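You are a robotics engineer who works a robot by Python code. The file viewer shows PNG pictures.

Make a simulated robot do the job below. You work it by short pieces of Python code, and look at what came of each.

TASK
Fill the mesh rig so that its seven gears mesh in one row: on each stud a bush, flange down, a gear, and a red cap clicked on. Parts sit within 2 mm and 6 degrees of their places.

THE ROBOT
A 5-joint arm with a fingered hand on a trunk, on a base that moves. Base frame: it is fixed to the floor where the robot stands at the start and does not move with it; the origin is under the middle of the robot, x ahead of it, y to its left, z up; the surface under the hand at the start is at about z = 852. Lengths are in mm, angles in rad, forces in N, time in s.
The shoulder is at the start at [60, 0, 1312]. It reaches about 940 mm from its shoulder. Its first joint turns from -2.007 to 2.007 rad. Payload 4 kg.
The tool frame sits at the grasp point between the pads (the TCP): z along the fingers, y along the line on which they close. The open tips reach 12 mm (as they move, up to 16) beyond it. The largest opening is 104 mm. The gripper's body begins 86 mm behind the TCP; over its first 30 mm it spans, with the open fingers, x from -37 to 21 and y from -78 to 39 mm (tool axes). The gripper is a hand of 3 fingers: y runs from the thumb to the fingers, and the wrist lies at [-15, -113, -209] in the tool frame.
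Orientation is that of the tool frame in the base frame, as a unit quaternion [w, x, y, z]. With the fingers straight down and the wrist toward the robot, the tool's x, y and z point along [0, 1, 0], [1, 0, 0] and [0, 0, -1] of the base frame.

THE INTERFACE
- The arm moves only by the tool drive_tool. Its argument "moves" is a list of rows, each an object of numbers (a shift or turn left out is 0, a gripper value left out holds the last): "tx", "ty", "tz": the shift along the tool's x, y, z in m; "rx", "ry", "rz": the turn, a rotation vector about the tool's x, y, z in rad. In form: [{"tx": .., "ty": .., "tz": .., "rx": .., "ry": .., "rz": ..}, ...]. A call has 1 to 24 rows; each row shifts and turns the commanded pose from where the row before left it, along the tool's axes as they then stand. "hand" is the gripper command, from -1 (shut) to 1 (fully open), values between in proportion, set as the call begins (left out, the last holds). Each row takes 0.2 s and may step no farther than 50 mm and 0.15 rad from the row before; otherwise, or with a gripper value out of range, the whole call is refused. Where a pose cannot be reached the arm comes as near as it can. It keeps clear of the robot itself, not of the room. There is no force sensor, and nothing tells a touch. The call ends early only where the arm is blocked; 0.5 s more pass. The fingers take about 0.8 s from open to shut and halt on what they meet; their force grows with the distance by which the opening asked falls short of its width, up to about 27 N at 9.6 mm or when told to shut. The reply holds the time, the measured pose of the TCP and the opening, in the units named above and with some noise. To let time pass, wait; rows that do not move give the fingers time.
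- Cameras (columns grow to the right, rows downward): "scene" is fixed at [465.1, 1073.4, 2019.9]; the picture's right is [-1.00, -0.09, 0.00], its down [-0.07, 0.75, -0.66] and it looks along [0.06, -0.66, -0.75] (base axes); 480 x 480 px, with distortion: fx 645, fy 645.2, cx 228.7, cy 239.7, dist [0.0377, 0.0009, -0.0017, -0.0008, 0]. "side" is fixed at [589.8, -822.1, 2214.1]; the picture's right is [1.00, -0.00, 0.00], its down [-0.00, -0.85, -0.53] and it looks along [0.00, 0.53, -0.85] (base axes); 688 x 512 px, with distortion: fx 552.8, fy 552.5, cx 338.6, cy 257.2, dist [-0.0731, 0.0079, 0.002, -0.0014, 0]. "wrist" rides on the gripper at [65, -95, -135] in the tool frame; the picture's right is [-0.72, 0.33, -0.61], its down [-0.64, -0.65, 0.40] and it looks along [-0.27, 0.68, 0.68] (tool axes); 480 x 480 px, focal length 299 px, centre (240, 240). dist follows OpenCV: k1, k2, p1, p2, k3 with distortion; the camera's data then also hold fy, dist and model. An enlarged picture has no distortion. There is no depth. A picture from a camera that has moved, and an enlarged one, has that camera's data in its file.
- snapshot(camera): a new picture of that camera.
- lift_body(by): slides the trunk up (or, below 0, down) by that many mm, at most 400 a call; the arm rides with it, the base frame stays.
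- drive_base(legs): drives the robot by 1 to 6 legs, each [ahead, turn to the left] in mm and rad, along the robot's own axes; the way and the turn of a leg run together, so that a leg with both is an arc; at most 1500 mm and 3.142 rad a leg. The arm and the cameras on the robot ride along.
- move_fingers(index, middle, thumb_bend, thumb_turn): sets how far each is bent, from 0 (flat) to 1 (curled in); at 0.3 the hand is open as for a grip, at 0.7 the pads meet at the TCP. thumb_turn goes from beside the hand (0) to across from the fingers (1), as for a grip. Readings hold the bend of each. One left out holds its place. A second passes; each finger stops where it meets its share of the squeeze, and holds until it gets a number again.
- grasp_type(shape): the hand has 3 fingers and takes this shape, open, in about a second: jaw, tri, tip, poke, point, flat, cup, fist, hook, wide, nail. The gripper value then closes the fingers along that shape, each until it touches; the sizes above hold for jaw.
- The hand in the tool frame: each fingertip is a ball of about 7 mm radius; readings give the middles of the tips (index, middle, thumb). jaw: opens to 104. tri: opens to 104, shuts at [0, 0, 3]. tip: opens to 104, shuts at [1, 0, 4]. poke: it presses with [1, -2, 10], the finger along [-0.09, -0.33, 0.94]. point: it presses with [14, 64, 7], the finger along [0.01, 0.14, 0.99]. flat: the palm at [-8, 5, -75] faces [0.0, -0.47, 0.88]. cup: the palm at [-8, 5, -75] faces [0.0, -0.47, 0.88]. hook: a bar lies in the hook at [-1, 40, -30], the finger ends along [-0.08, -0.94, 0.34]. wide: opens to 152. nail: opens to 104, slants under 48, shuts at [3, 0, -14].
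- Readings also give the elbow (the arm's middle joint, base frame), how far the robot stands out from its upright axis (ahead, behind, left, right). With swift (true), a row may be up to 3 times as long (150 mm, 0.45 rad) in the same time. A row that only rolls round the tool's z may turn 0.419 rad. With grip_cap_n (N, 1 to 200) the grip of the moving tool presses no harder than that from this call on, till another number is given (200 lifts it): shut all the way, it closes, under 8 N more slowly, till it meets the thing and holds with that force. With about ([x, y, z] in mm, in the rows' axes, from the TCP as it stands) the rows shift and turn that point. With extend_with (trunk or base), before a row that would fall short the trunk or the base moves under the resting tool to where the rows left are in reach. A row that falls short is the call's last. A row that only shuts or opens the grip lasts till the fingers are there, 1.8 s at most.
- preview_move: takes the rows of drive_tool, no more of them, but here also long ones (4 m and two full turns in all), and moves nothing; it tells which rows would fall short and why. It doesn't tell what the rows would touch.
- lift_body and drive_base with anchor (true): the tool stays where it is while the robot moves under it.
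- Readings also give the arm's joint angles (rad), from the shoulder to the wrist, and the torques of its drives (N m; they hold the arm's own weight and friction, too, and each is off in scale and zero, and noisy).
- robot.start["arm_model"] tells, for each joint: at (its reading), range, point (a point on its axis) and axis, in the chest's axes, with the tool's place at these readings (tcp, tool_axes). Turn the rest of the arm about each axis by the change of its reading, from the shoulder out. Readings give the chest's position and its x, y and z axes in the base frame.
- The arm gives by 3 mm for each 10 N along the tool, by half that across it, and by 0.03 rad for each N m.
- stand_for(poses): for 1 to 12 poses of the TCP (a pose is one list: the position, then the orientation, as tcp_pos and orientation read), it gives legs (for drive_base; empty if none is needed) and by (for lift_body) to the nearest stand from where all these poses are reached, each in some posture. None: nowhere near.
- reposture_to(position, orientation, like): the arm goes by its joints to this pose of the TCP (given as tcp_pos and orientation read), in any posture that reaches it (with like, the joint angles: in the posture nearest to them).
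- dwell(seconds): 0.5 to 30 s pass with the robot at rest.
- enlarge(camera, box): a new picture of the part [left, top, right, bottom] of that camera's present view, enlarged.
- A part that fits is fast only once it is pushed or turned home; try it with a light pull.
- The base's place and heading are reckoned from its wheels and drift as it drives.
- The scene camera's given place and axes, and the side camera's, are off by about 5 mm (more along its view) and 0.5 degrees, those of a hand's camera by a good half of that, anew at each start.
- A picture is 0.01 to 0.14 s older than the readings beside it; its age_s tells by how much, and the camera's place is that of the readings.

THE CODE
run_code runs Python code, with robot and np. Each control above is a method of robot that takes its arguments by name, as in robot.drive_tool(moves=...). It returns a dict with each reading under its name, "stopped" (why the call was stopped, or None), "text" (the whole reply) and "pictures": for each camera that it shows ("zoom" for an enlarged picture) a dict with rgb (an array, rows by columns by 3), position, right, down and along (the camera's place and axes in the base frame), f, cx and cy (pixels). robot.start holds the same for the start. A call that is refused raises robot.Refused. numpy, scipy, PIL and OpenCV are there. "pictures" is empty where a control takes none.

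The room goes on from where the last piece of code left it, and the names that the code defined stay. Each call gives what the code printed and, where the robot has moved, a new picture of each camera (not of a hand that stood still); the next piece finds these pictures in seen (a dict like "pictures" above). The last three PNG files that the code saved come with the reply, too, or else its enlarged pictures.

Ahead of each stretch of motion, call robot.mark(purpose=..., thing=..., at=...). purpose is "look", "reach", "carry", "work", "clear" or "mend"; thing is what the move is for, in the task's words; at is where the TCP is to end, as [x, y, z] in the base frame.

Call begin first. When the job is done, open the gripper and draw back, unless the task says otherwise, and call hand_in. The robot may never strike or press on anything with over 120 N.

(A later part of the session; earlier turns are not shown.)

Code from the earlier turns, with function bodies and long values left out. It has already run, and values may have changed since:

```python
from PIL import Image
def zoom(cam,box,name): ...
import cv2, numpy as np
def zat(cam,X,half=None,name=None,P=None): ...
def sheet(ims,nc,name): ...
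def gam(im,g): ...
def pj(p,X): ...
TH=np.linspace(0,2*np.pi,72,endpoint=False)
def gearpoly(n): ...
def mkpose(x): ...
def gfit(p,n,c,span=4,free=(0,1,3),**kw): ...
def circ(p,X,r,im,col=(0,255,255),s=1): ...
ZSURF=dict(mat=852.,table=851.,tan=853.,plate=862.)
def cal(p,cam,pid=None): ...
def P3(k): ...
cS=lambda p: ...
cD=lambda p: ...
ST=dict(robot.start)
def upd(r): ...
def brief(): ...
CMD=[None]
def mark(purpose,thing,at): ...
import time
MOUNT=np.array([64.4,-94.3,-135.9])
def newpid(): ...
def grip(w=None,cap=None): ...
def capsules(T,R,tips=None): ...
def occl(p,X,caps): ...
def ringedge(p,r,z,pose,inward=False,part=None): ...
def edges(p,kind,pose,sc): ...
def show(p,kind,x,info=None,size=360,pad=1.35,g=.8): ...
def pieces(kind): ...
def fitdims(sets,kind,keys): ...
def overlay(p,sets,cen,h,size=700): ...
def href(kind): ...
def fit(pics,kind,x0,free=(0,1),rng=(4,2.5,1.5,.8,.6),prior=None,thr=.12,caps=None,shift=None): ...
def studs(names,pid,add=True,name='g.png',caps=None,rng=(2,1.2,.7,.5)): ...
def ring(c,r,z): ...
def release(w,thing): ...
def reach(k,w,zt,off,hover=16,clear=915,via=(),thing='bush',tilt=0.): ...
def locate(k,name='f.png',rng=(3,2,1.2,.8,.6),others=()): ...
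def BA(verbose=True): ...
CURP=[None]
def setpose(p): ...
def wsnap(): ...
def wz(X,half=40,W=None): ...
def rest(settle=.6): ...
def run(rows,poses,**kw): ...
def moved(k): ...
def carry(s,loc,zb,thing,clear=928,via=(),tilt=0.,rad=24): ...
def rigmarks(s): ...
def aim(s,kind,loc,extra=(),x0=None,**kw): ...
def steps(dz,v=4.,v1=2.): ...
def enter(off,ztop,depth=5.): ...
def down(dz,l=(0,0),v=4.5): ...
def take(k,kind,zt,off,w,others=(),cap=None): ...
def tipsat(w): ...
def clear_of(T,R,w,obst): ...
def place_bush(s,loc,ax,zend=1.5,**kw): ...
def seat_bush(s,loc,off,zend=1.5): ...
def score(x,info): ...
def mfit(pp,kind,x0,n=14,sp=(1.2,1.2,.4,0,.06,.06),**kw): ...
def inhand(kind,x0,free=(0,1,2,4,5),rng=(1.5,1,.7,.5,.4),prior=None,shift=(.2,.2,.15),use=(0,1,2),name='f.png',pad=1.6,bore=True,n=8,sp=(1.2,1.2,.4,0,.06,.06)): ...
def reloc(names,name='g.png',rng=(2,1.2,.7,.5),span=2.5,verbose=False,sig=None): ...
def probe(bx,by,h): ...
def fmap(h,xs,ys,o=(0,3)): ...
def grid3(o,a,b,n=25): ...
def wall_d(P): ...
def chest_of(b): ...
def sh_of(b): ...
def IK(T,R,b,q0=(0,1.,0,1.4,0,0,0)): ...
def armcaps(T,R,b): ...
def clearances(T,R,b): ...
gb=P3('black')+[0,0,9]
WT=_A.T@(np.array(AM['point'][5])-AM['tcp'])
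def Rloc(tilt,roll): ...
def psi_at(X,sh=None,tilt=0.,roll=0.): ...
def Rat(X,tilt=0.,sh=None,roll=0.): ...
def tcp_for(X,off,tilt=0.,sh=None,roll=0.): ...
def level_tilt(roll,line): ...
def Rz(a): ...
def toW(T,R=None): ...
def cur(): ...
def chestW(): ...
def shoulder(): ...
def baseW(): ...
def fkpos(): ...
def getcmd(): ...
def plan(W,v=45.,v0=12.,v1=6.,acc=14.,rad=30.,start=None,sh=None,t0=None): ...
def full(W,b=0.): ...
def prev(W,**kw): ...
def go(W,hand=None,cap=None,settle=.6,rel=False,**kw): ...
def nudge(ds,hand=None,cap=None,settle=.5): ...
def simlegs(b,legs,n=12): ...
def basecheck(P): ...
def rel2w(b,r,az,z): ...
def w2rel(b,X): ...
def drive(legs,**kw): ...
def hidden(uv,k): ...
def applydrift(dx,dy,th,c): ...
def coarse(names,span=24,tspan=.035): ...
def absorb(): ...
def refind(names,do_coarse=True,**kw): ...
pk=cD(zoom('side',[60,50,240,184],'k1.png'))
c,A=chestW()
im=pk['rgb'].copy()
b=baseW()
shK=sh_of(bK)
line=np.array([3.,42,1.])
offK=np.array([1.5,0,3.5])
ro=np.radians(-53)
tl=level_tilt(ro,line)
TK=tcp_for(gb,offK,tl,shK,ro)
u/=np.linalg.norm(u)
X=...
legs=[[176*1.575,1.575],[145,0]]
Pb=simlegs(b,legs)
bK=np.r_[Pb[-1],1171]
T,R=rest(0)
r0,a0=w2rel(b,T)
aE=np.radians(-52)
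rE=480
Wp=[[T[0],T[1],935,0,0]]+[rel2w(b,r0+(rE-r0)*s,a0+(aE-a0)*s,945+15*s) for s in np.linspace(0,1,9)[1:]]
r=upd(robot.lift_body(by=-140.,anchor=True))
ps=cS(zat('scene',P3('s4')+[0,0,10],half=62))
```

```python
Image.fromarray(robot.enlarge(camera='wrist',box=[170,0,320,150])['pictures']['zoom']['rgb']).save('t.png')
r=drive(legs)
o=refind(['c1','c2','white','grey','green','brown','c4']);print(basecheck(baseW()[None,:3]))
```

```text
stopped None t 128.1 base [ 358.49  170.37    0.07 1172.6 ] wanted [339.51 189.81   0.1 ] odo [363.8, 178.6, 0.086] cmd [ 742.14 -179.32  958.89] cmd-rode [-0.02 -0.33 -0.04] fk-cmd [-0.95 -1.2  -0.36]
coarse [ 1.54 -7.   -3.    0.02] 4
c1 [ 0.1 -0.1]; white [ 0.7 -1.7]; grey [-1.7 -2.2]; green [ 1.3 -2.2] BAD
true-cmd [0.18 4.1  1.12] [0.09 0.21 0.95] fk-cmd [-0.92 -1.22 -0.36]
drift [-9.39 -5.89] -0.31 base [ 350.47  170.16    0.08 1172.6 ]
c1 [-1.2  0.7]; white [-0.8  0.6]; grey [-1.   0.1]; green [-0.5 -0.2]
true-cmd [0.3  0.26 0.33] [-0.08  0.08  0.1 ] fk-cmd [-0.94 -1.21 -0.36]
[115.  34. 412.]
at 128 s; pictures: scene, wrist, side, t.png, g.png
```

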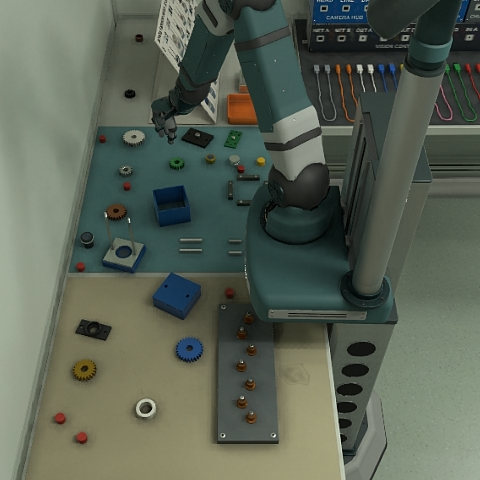

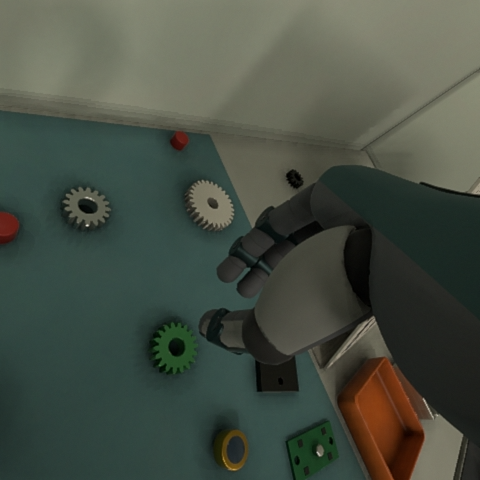

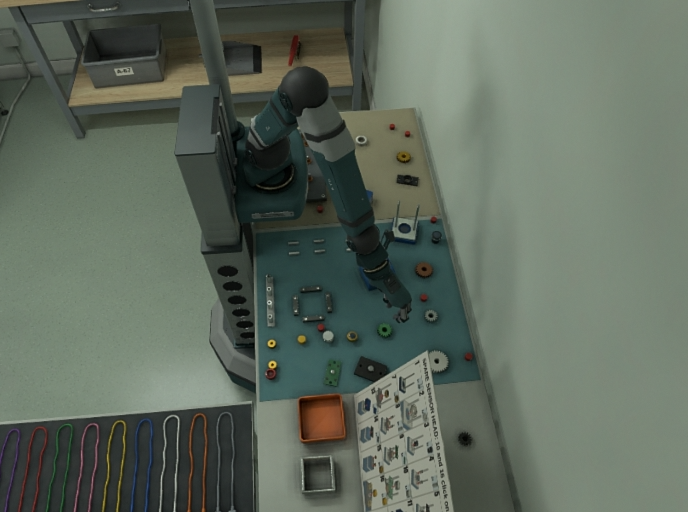

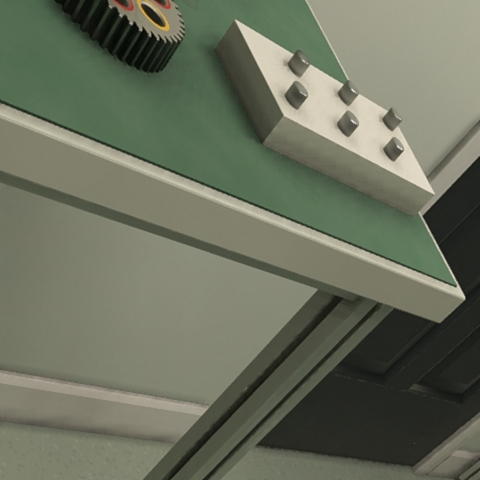

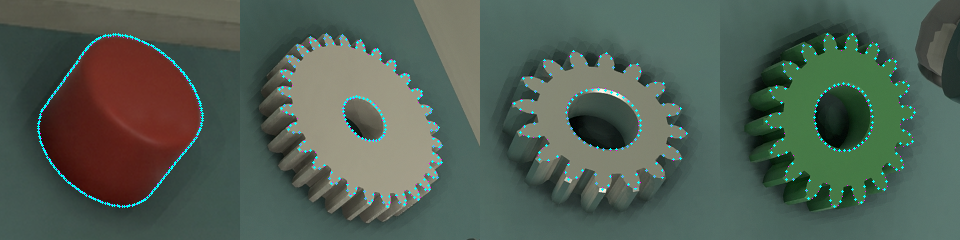

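```python
o=refind(['c1','white','grey','green','black'],do_coarse=False)
r=upd(robot.grasp_type(shape='tip'));time.sleep(.3);print(ST['fingertips'],ST['bend'],ST['width'])
bK=baseW();shK=sh_of(bK);gb=P3('black')+[0,0,9]
for ro in (-52,-55,-58):
    ro=np.radians(ro);tl=level_tilt(ro,line);T=tcp_for(gb,offK,tl,shK,ro);R=Rat(T,tl,shK,ro)
    print(np.degrees([ro,tl,np.arcsin(R[2,0])]),(T+R@MOUNT),clearances(T,R,bK))
T,R=rest(0);X=T+R@[0,0,-40]
sheet([Image.fromarray(gam(zat(c,X,half=h)['rgb'],.7)).resize((640,640 if c=='scene' else 476)).crop((0,0,640,640)) for c,h in(('scene',45),('side',60))],2,'f.png')
```

```text
c1 [-1.   0.8]; white [-0.6  0.6]; grey [-0.9  0.1]; green [-0.4 -0.2]
true-cmd [0.34 0.44 0.44] [-0.09  0.03  0.13] fk-cmd [-0.94 -1.21 -0.36]
drift [-8.67 -3.79] -0.44 base [ 351.58  171.45    0.08 1172.6 ]
c1 [-0.9  0.7]; white [-0.5  0.7]; grey [-0.4  0.3]; green [-0.1  0.3]
true-cmd [ 0.07 -0.02  0.43] [-0.07  0.01  0.  ] fk-cmd [-0.94 -1.21 -0.36]
[[0.7, 57.2, 2.5], [-8.7, -3.2, -45.0], [0.0, -57.6, 1.6]] [0.31, 0.91, 0.3, 0.98] 100.3
[-52.    18.51 -40.5 ] [ 836.79 -322.9   917.38] card fore 23  wall knuckle 45  q [ 0.98  1.35  0.88 -0.06 -0.91] err 0.0
[-55.    20.77 -43.86] [ 832.44 -321.83  908.9 ] card thumb 25  wall knuckle 46  q [ 0.98  1.34  0.92 -0.13 -0.96] err 0.0
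[-58.    23.24 -47.41] [ 828.21 -321.11  899.77] card thumb 25  wall knuckle 47  q [ 0.98  1.34  0.96 -0.21 -1.01] err 0.0
at 129 s; pictures: scene, wrist, side, g.png, f.png
```

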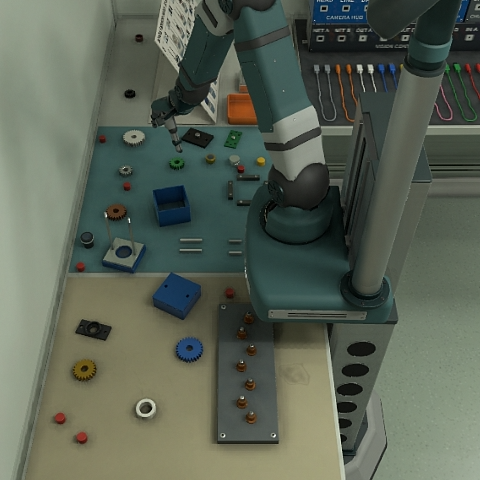

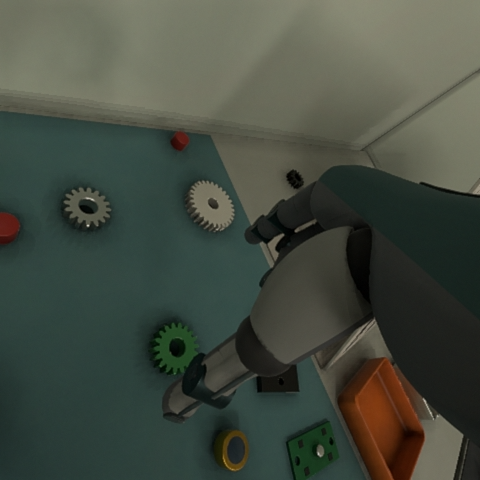

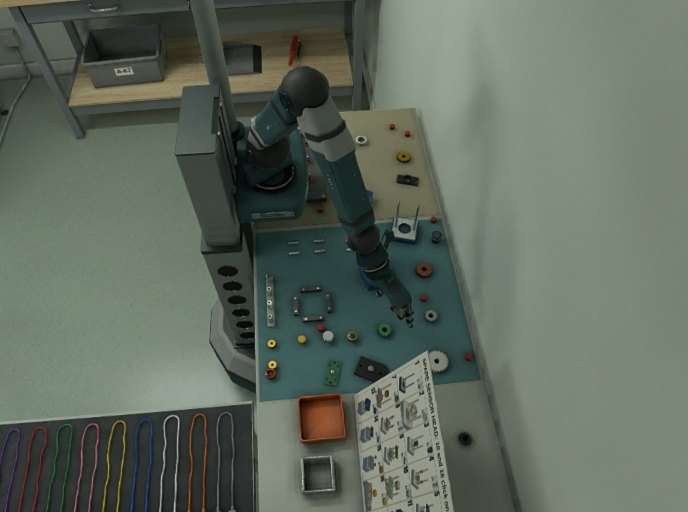

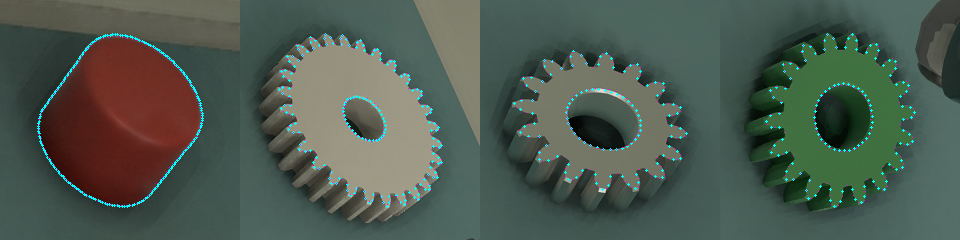

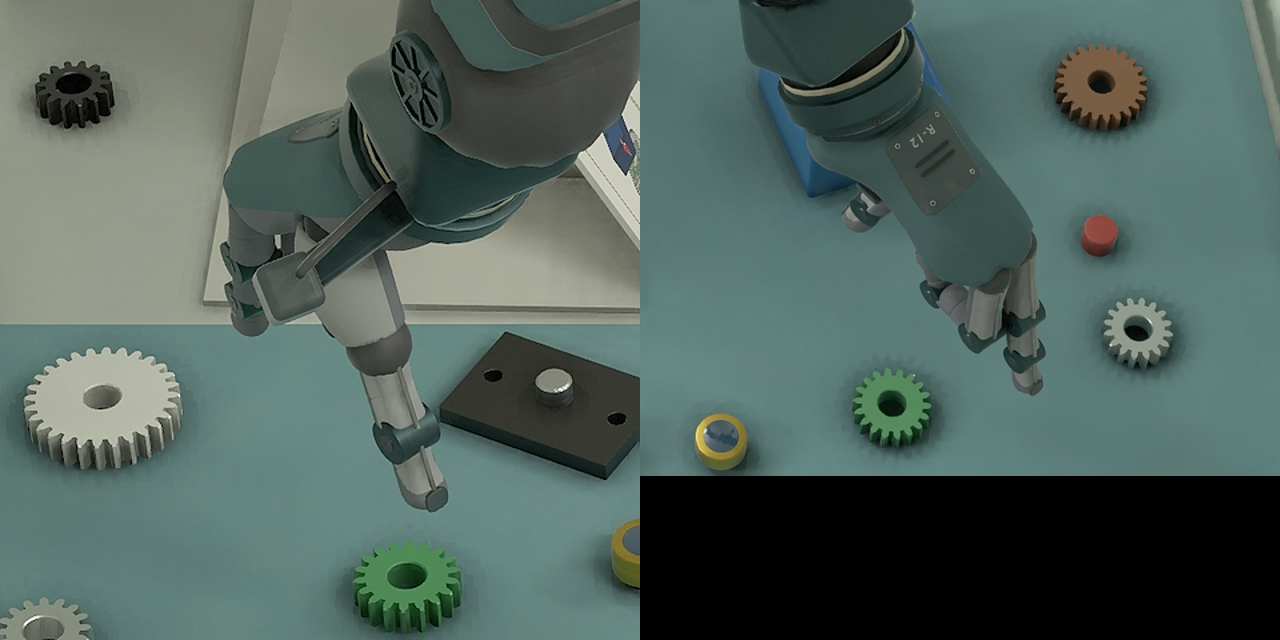

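```python
line=np.array([.7,42,.9]);offK=np.array([.4,0,3.])
roK=np.radians(-54);tlK=level_tilt(roK,line);TK=tcp_for(gb,offK,tlK,None,roK);u=(TK-shK)[:2];u/=np.linalg.norm(u)
def kp(back,up,side): return np.r_[TK+np.r_[-u*back+side*np.array([-u[1],u[0]]),up],tlK,roK]
Wp=[kp(210,55,35),kp(110,26,32)]
rows,poses=prev(Wp+[kp(50,22,20),kp(0,18,0),kp(0,0,0)],rad=40,v=35)
for T,R in poses: print(T,'cam',T+R@MOUNT,clearances(T,R,bK))
```

```text
18 rows: every row is in reach
[ 739.35 -183.76  956.59] cam [ 723.67  -66.53 1088.95] card knuckle 135  wall knuckle 194  q [ 0.94  0.44  2.24 -0.2  -0.05] err 0.0
[ 745.57 -193.85  952.72] cam [ 724.52  -70.73 1078.84] card knuckle 130  wall knuckle 185  q [ 0.93  0.47  2.21 -0.23 -0.14] err 0.0
[ 752.47 -205.05  948.43] cam [ 725.22  -76.03 1067.26] card knuckle 127  wall knuckle 177  q [ 0.93  0.5   2.19 -0.26 -0.23] err 0.0
[ 759.38 -216.25  944.13] cam [ 725.71  -82.06 1055.34] card knuckle 125  wall knuckle 169  q [ 0.93  0.53  2.16 -0.3  -0.33] err 0.0
[ 766.3  -227.46  939.83] cam [ 726.07  -88.83 1043.13] card knuckle 124  wall knuckle 161  q [ 0.92  0.57  2.13 -0.34 -0.42] err 0.0
[ 773.23 -238.69  935.52] cam [ 726.33  -96.38 1030.7 ] card knuckle 124  wall knuckle 154  q [ 0.92  0.6   2.11 -0.37 -0.52] err 0.0
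[ 780.17 -249.94  931.21] cam [ 726.55 -104.73 1018.09] card thumb 123  wall knuckle 148  q [ 0.92  0.64  2.08 -0.41 -0.61] err 0.0
[ 787.33 -261.51  926.78] cam [ 727.01 -114.17 1005.26] card thumb 114  wall knuckle 141  q [ 0.92  0.67  2.05 -0.45 -0.71] err 0.0
[ 796.03 -275.28  921.57] cam [ 729.11 -126.53  991.6 ] card thumb 105  wall knuckle 134  q [ 0.92  0.72  2.   -0.48 -0.8 ] err 0.0
[ 809.4  -295.69  914.  ] cam [ 736.14 -146.17  975.55] card thumb 99  wall knuckle 123  q [ 0.92  0.78  1.93 -0.5  -0.9 ] err 0.0
[ 827.59 -322.14  904.48] cam [ 752.17 -172.23  962.34] card neck 88  wall knuckle 107  q [ 0.92  0.86  1.81 -0.47 -0.94] err 0.0
[ 846.11 -348.47  895.18] cam [ 771.48 -198.16  953.04] card neck 75  wall knuckle 91  q [ 0.93  0.93  1.67 -0.4  -0.94] err 0.0
[ 863.48 -376.16  888.02] cam [ 789.96 -225.31  945.88] card thumb 54  wall knuckle 76  q [ 0.93  1.01  1.52 -0.33 -0.94] err 0.0
[ 878.58 -405.86  884.68] cam [ 806.68 -254.23  942.53] card thumb 32  wall knuckle 63  q [ 0.94  1.09  1.36 -0.25 -0.94] err 0.0
[ 890.76 -436.91  882.37] cam [ 820.97 -284.3   940.23] card thumb 23  wall knuckle 53  q [ 0.96  1.17  1.17 -0.15 -0.94] err 0.0
[ 898.5  -463.93  880.3 ] cam [ 830.84 -310.36  938.16] card fore 23  wall knuckle 47  q [ 0.97  1.26  1.   -0.06 -0.94] err 0.0
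[ 902.26 -477.92  871.47] cam [ 835.69 -323.87  929.32] card fore 19  wall knuckle 44  q [ 0.98  1.33  0.88 -0.01 -0.94] err 0.0
[ 902.29 -478.03  861.22] cam [ 835.73 -323.98  919.07] card fore 23  wall knuckle 44  q [ 0.98  1.36  0.86 -0.01 -0.94] err 0.0
at 129 s; pictures: scene, wrist, side
```

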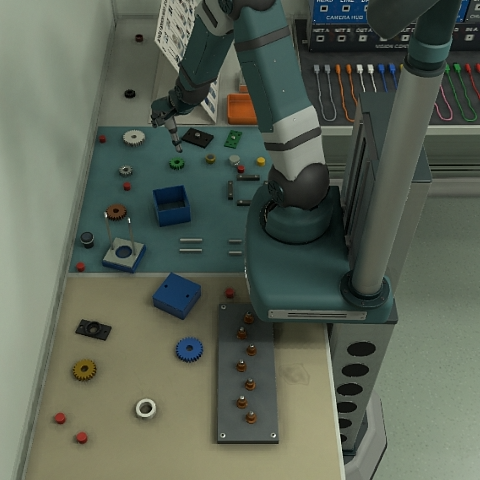

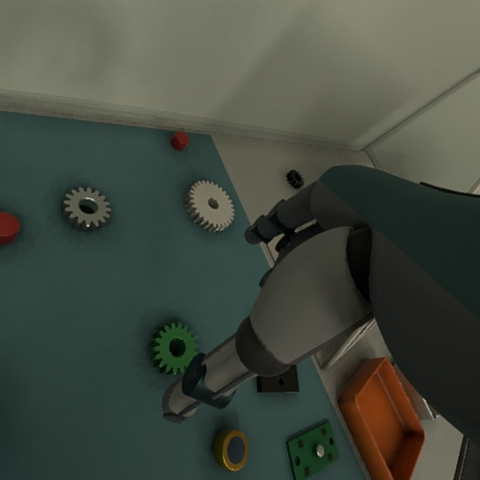

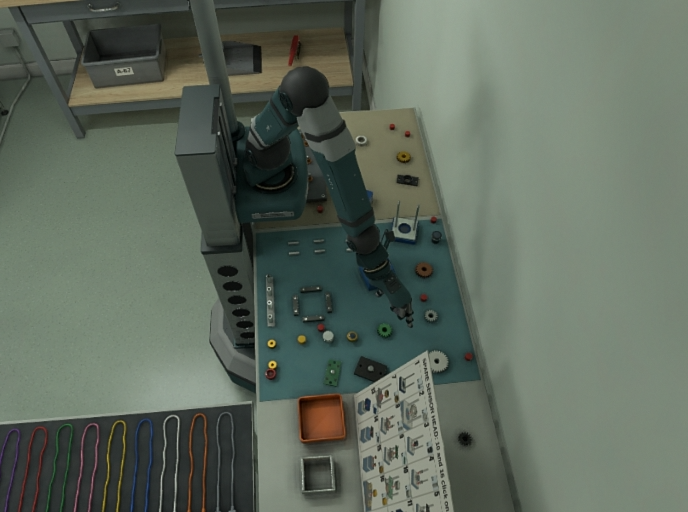

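```python
mark('reach','black gear',TK)
go([kp(210,55,35),kp(120,28,32),kp(70,23,25)],hand=44,rad=40,v=35)
brief()
T,R=rest(0);X=T+R@[0,0,-90]
sheet([Image.fromarray(gam(zat(c,X,half=h)['rgb'],.7)).resize((700,700 if c=='scene' else 520)).crop((0,0,700,700)) for c,h in(('scene',65),('side',85))],2,'f.png')
```

```text
15 rows; cmd [ 880.29 -407.03  884.22] read-cmd [-0.91  1.14 -0.02] fk-cmd [-0.68  0.46 -0.04] w 43.5 t 133.1
t 133.1 tcp [ 879.38 -405.9   884.2 ] tilt [  2.04 -40.79] psi -9.47 w 43.5 tips [[-0.2, 28.9, 3.7], [-9.8, -3.8, -46.7], [-0.4, -30.3, 3.2]] chest [359.4, 178.0, 1172.6] stopped None
at 133 s; pictures: scene, wrist, side, f.png
```

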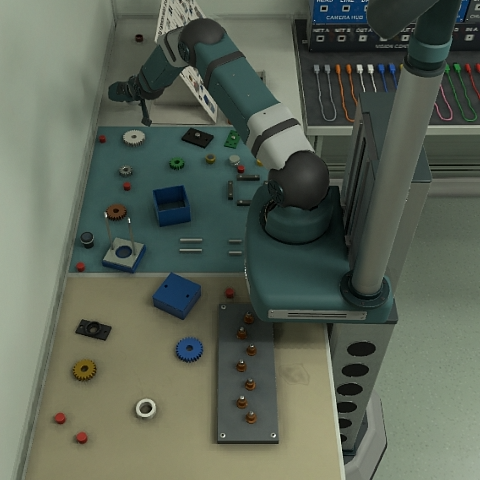

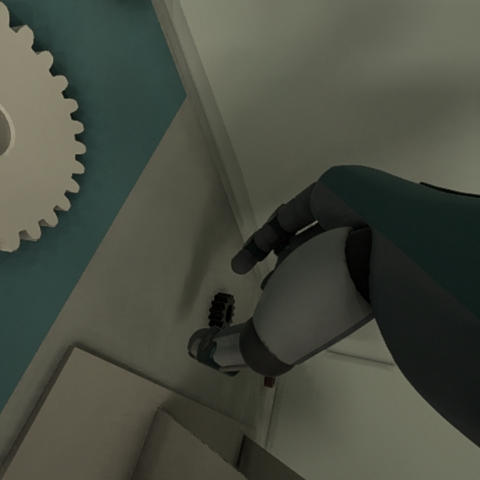

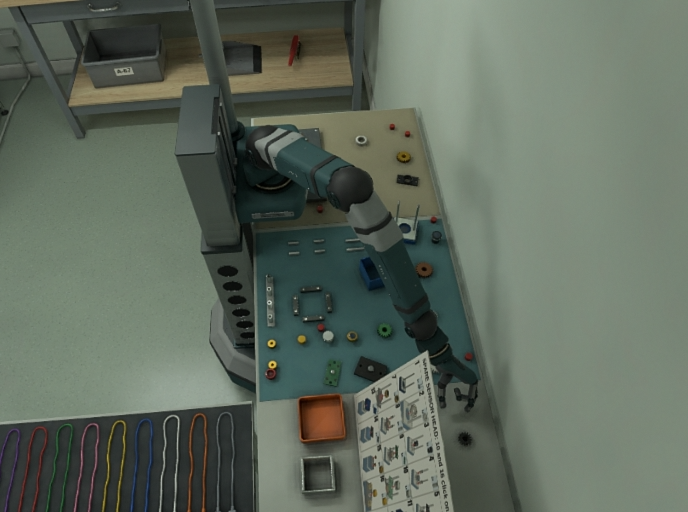

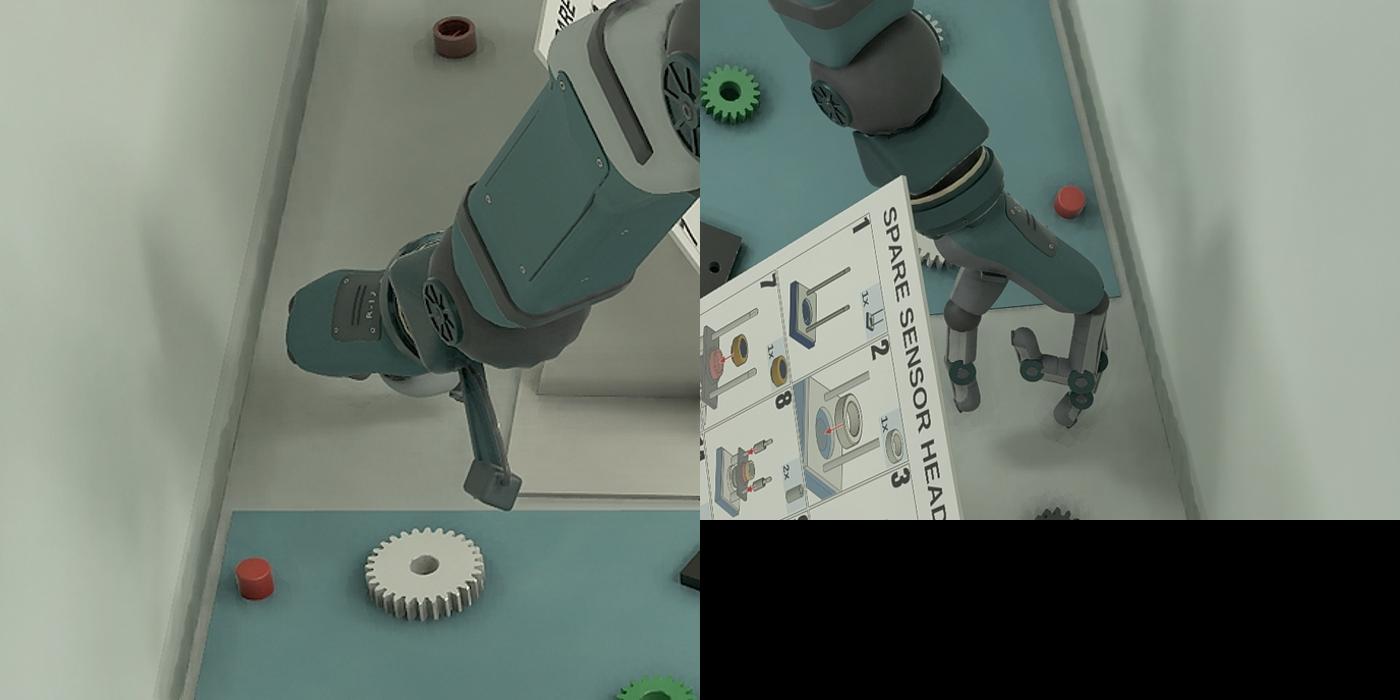

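```python
T,R=rest(0);q,e,cp=armcaps(T,R,baseW());X=T+R@[0,-60,-160];ims=[]
for c_,h in(('scene',70),('side',90)):
    p=cal(zat(c_,X,half=h),c_);im=gam(p['rgb'],.7).copy()
    for k,(a,b_,rr) in cp.items():
        if k in('wrist','fore','neck','cam'):
            for s in((0,) if k=='wrist' else (.25,.5,1)): circ(p,a+(b_-a)*s,rr,im,col=(0,255,255) if k!='fore' else (255,255,0))
    ims.append(Image.fromarray(im).resize((720,int(720*im.shape[0]/im.shape[1]))).crop((0,0,720,720)))
sheet(ims,2,'f.png')
def tipviews(X,name='g.png',half=45,gear=None):
    T,R=rest(0);tp=np.array(ST['fingertips'])[[0,2]]@R.T+T;ims=[];pp=[cD(zat('side',X)),cal(wz(X,half),'wrist',CURP[0])]
    for p in pp:
        sets_=[]
        for t in tp:
            v=t-p['position'];v/=np.linalg.norm(v);a=np.cross(v,[.1,.2,1]);a/=np.linalg.norm(a);sets_.append((t+7*(np.outer(np.cos(TH),a)+np.outer(np.sin(TH),np.cross(v,a))),(0,255,255)))
        if gear is not None:
            R_,t_=mkpose(gear[1]);Lg=gearpoly(gear[0]);sets_+=[(Lg@R_.T+t_,(255,255,0)),((Lg-[0,0,12])@R_.T+t_,(255,128,0))]
        ims.append(overlay(p,sets_,X,min(235,50*p['f']/((X-p['position'])@p['along'])),size=720))
    sheet(ims,2,name);return pp
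pk=cD(zat('side',P3('black')));xk,info=gfit(pk,14,P3('black'),span=1.5);print(xk,xk[:3]-P3('black'),info['n'],info['med'])
pp=tipviews((T+P3('black'))/2,gear=(14,xk),half=60)
```

```text
[ 901.92 -479.65  849.69    0.15    0.      0.  ] [-0.11  0.02  0.  ] [(198, 212)] 0.205
at 133 s; pictures: f.png, g.png
```

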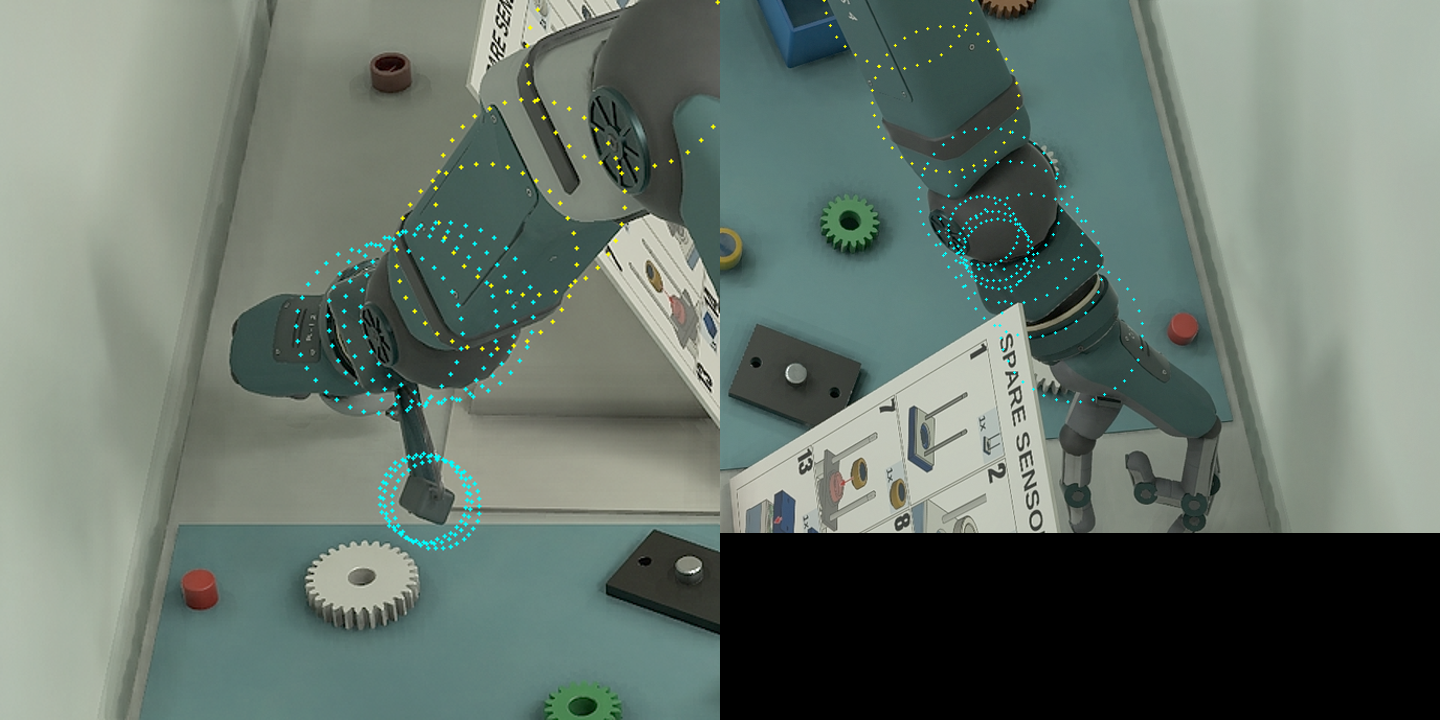

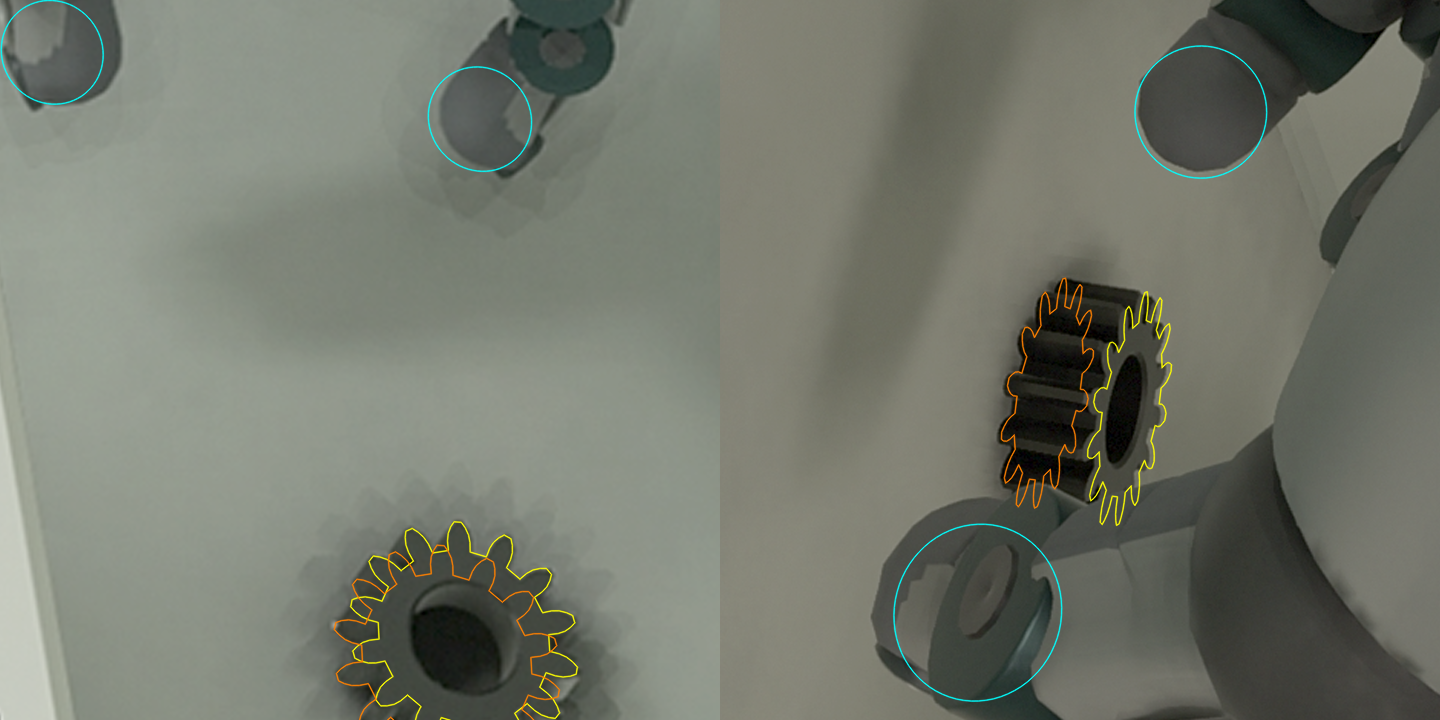

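```python
offK=np.array([-.2,-.4,3.4]);line=np.array([.3,42,.9])
tlK=level_tilt(roK,line)-np.radians(.8);gb=np.r_[xk[:2],ZSURF['table']+9.3];TK=tcp_for(gb,offK,tlK,None,roK)
go([kp(20,17,7),kp(0,14,0)],v=18,v0=8,v1=3,rad=20)
print(ST['fingertips'],ST['joint torques'])
pp=tipviews(gb+[0,0,6],gear=(14,xk),half=70)
```

```text
5 rows; cmd [ 902.75 -477.43  875.46] read-cmd [-1.23 -1.24  2.44] fk-cmd [-1.01 -2.33 -0.76] w 43.5 t 134.5
[[-0.2, 28.9, 3.7], [-9.8, -3.8, -46.7], [-0.4, -30.3, 3.2]] [-0.2, -23.76, 1.6, -7.72, 0.09, -1.0, -0.25]
at 134 s; pictures: scene, wrist, side, g.png
```

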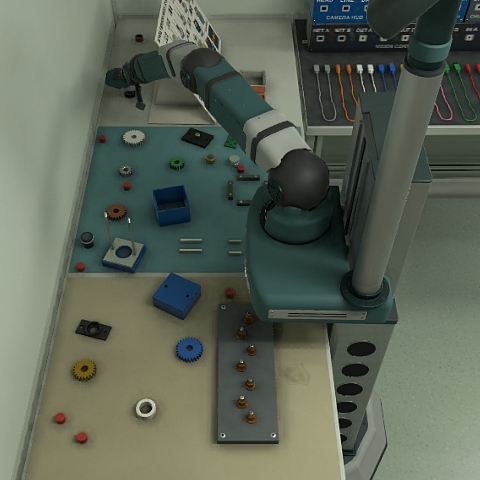

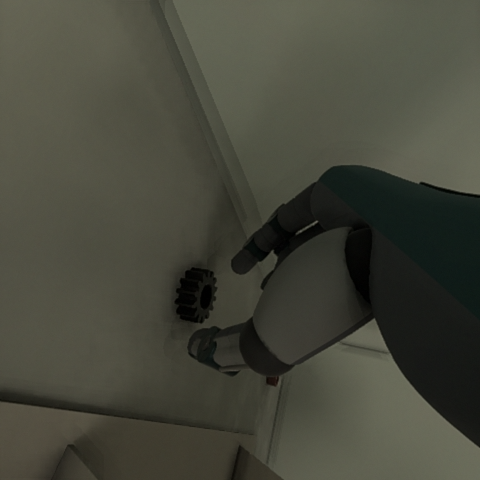

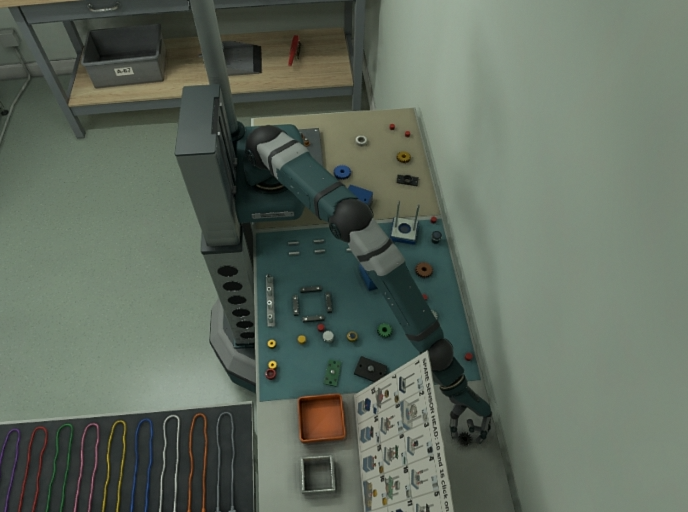

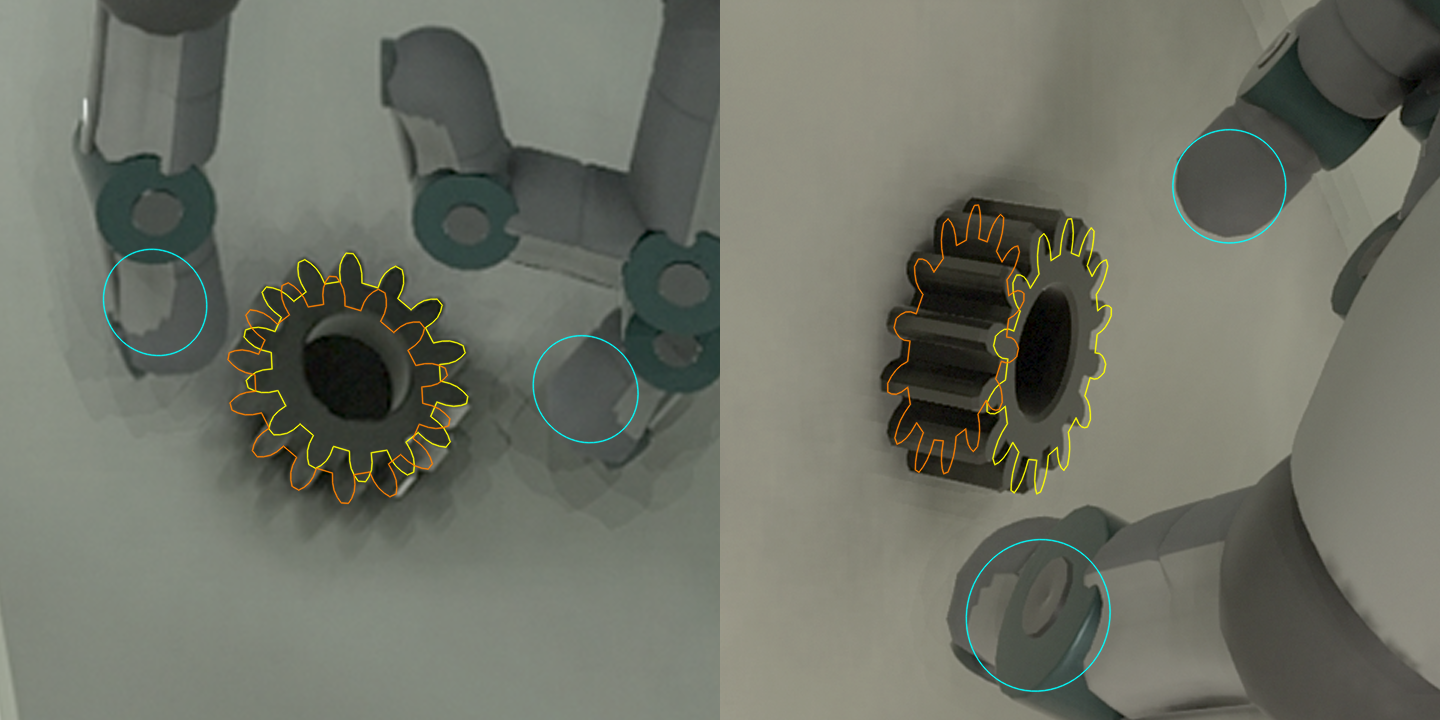

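```python
applydrift(1.4,-1.6,0,CMD[0][0]);TK=tcp_for(gb,offK,tlK,None,roK)
go([kp(0,9,0),kp(0,0,0)],v=5,v0=4,v1=2.5,rad=4)
print(ST['fingertips'],ST['joint torques'])
pp=tipviews(gb,gear=(14,xk),half=70)
```

```text
3 rows; cmd [ 902.75 -477.43  861.46] read-cmd [ 0.48 -2.44  0.84] fk-cmd [ 1.02 -2.02  0.15] w 43.5 t 135.6
[[-0.2, 28.9, 3.7], [-9.8, -3.8, -46.7], [-0.4, -30.3, 3.2]] [-0.86, -23.8, 1.2, -7.05, 0.07, -0.82, -0.2]
at 136 s; pictures: scene, wrist, side, g.png
```

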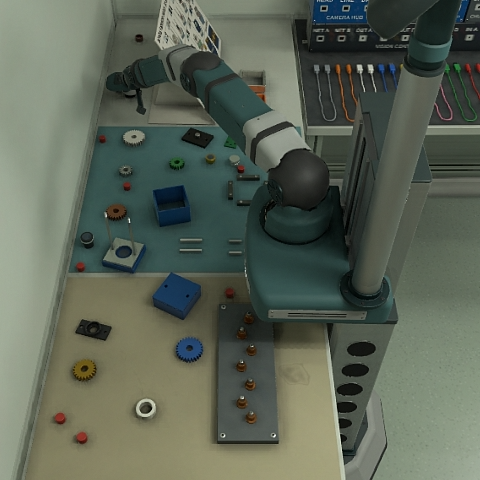

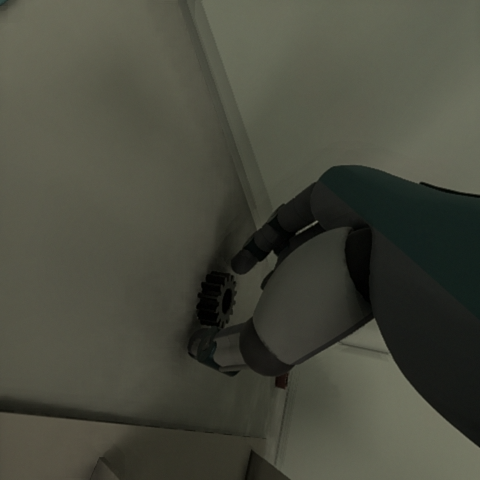

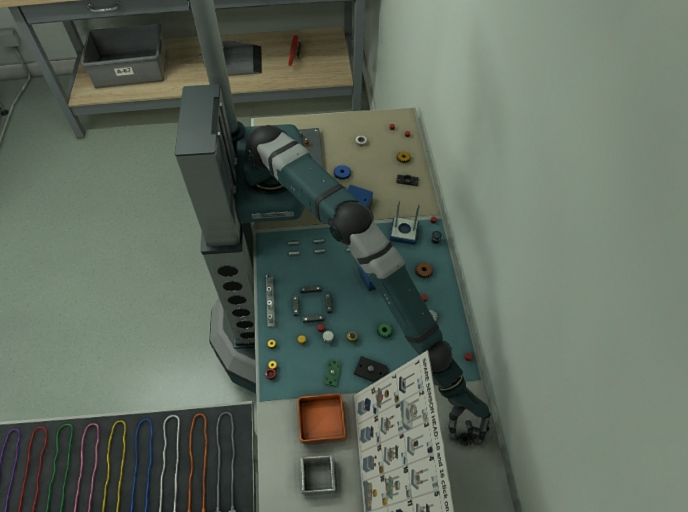

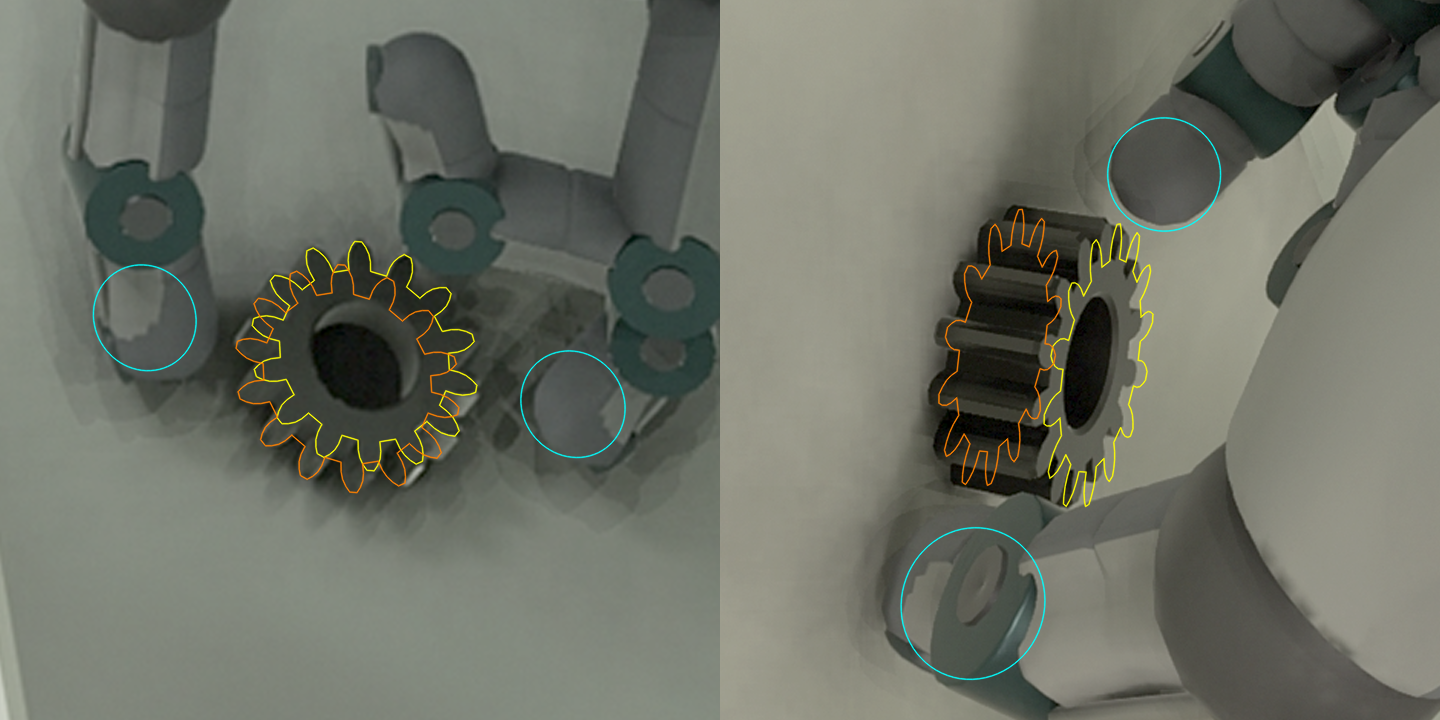

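```python
nudge([(-.5,0,-.9),(-.3,0,-.6)])
applydrift(.8,0,0,CMD[0][0])
pp=tipviews(gb,gear=(14,xk),half=70)
```

```text
2 rows; cmd [ 901.95 -477.43  859.96] fk-cmd [-0.43 -1.88  0.71] w 43.5 torq [-0.02, -23.19, -5.98, -0.59] t 136.4
at 136 s; pictures: scene, wrist, side, g.png
```

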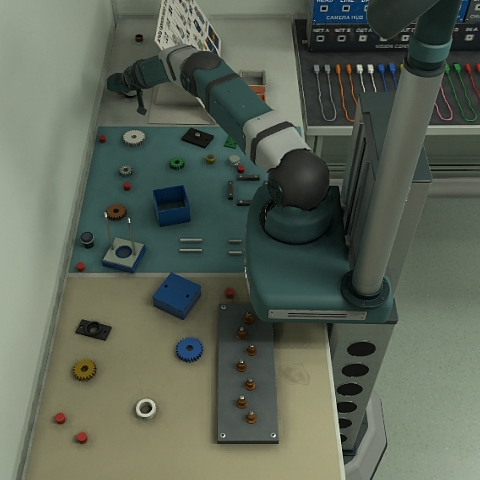

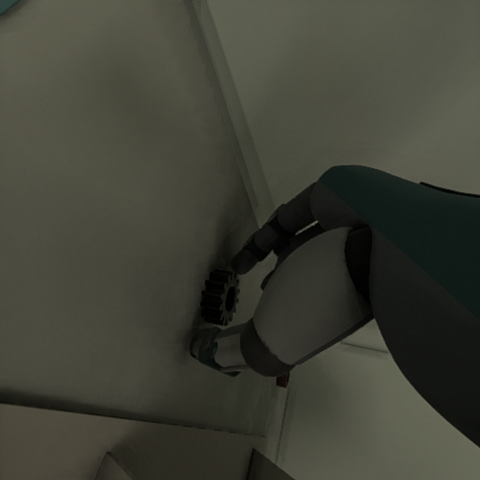

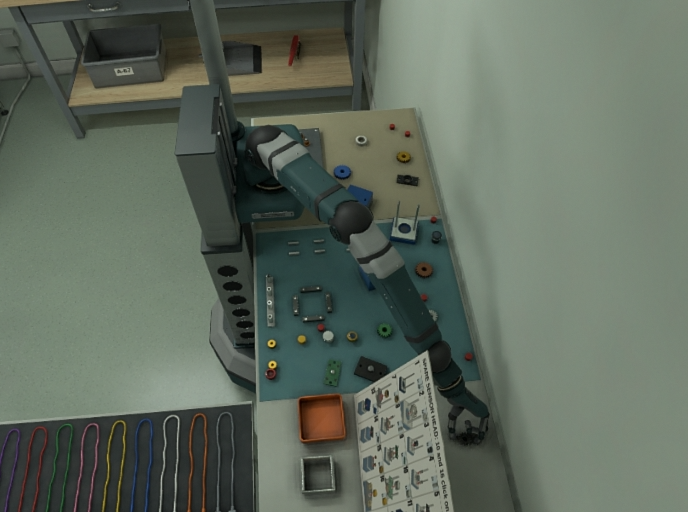

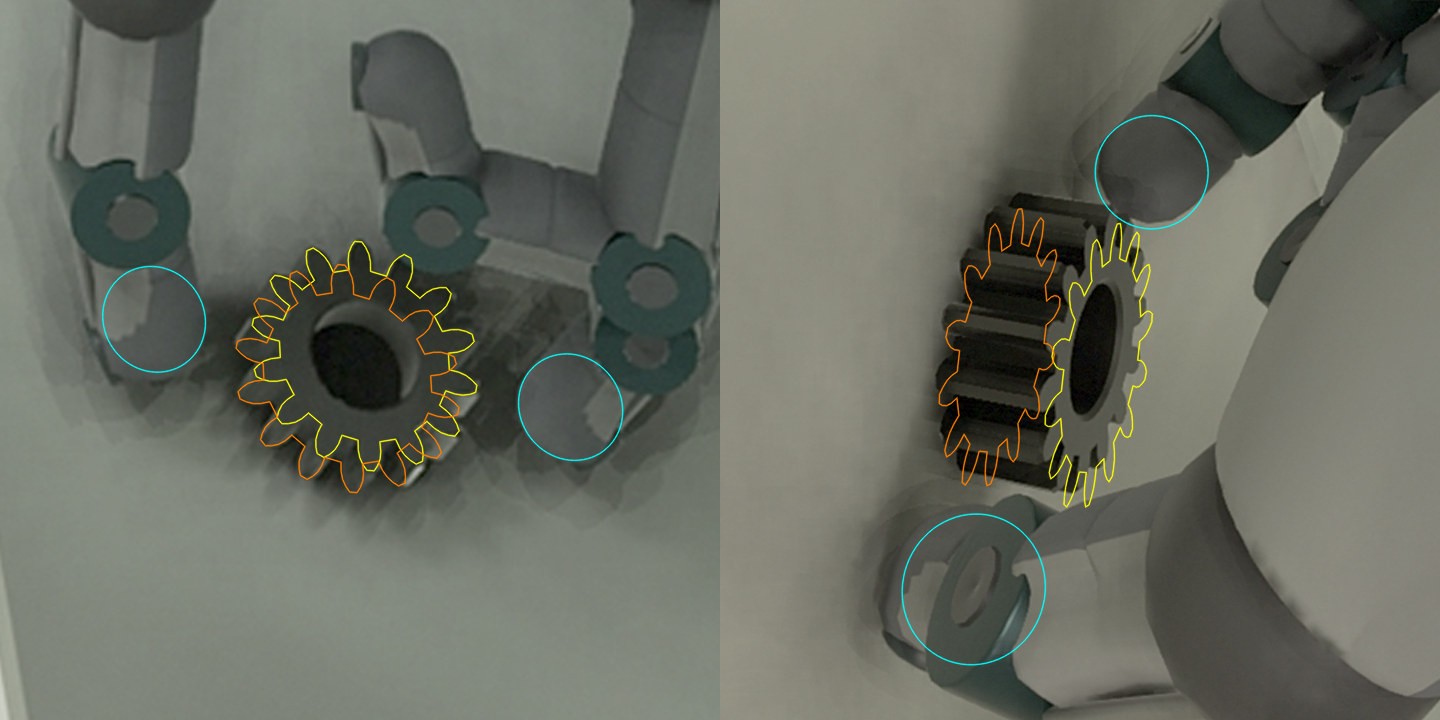

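```python
moved('black');grip(25.);time.sleep(.4)
def capsules(T,R,tips=None):
    tips=np.array(ST['fingertips'] if tips is None else tips,float);out=[]
    for i,t in enumerate(tips):
        k=np.clip((abs(t[1])-10)/50,0,1)
        if i==1 and t[2]<-25: ch=[(0,0,0),(0,8,18),(0,36,16),(0,30,-35)]
        else: ch=[(0,0,0),(0,14-14*k,-15-6*k),(0,27-29*k,-37-8*k),(0,30-52*k,-80)] if i<2 else [(0,0,0),(0,-9+14*k,-17),(0,-18+30*k,-46),(0,-25+45*k,-85)]
        Pp=(t+np.array(ch,float))@R.T+T
        for j in range(3): out.append((Pp[j],Pp[j+1],([8.,8.8,9.5] if i<2 else [9.,11.,16.])[j]))
    return out
pk=cD(zat('side',P3('black')));T,R=rest(0);xk2,info=gfit(pk,14,xk,span=2.5,caps=capsules(T,R));print(xk2[:3]-xk[:3],np.degrees(xk2[3]-xk[3]),info['n'],info['med'])
pp=tipviews(gb,gear=(14,xk2),half=60)
```

```text
grip w 27.7 [0.59, 0.96, 0.6, 1.0] [[0.4, 20.9, 3.8], [-9.0, -3.6, -52.1], [-0.4, -20.4, 3.9]] t 137.9 None
[ 0.79 -0.07  0.  ] -6.7455625855010135 [(176, 212)] 0.187
at 138 s; pictures: scene, wrist, side, g.png
```

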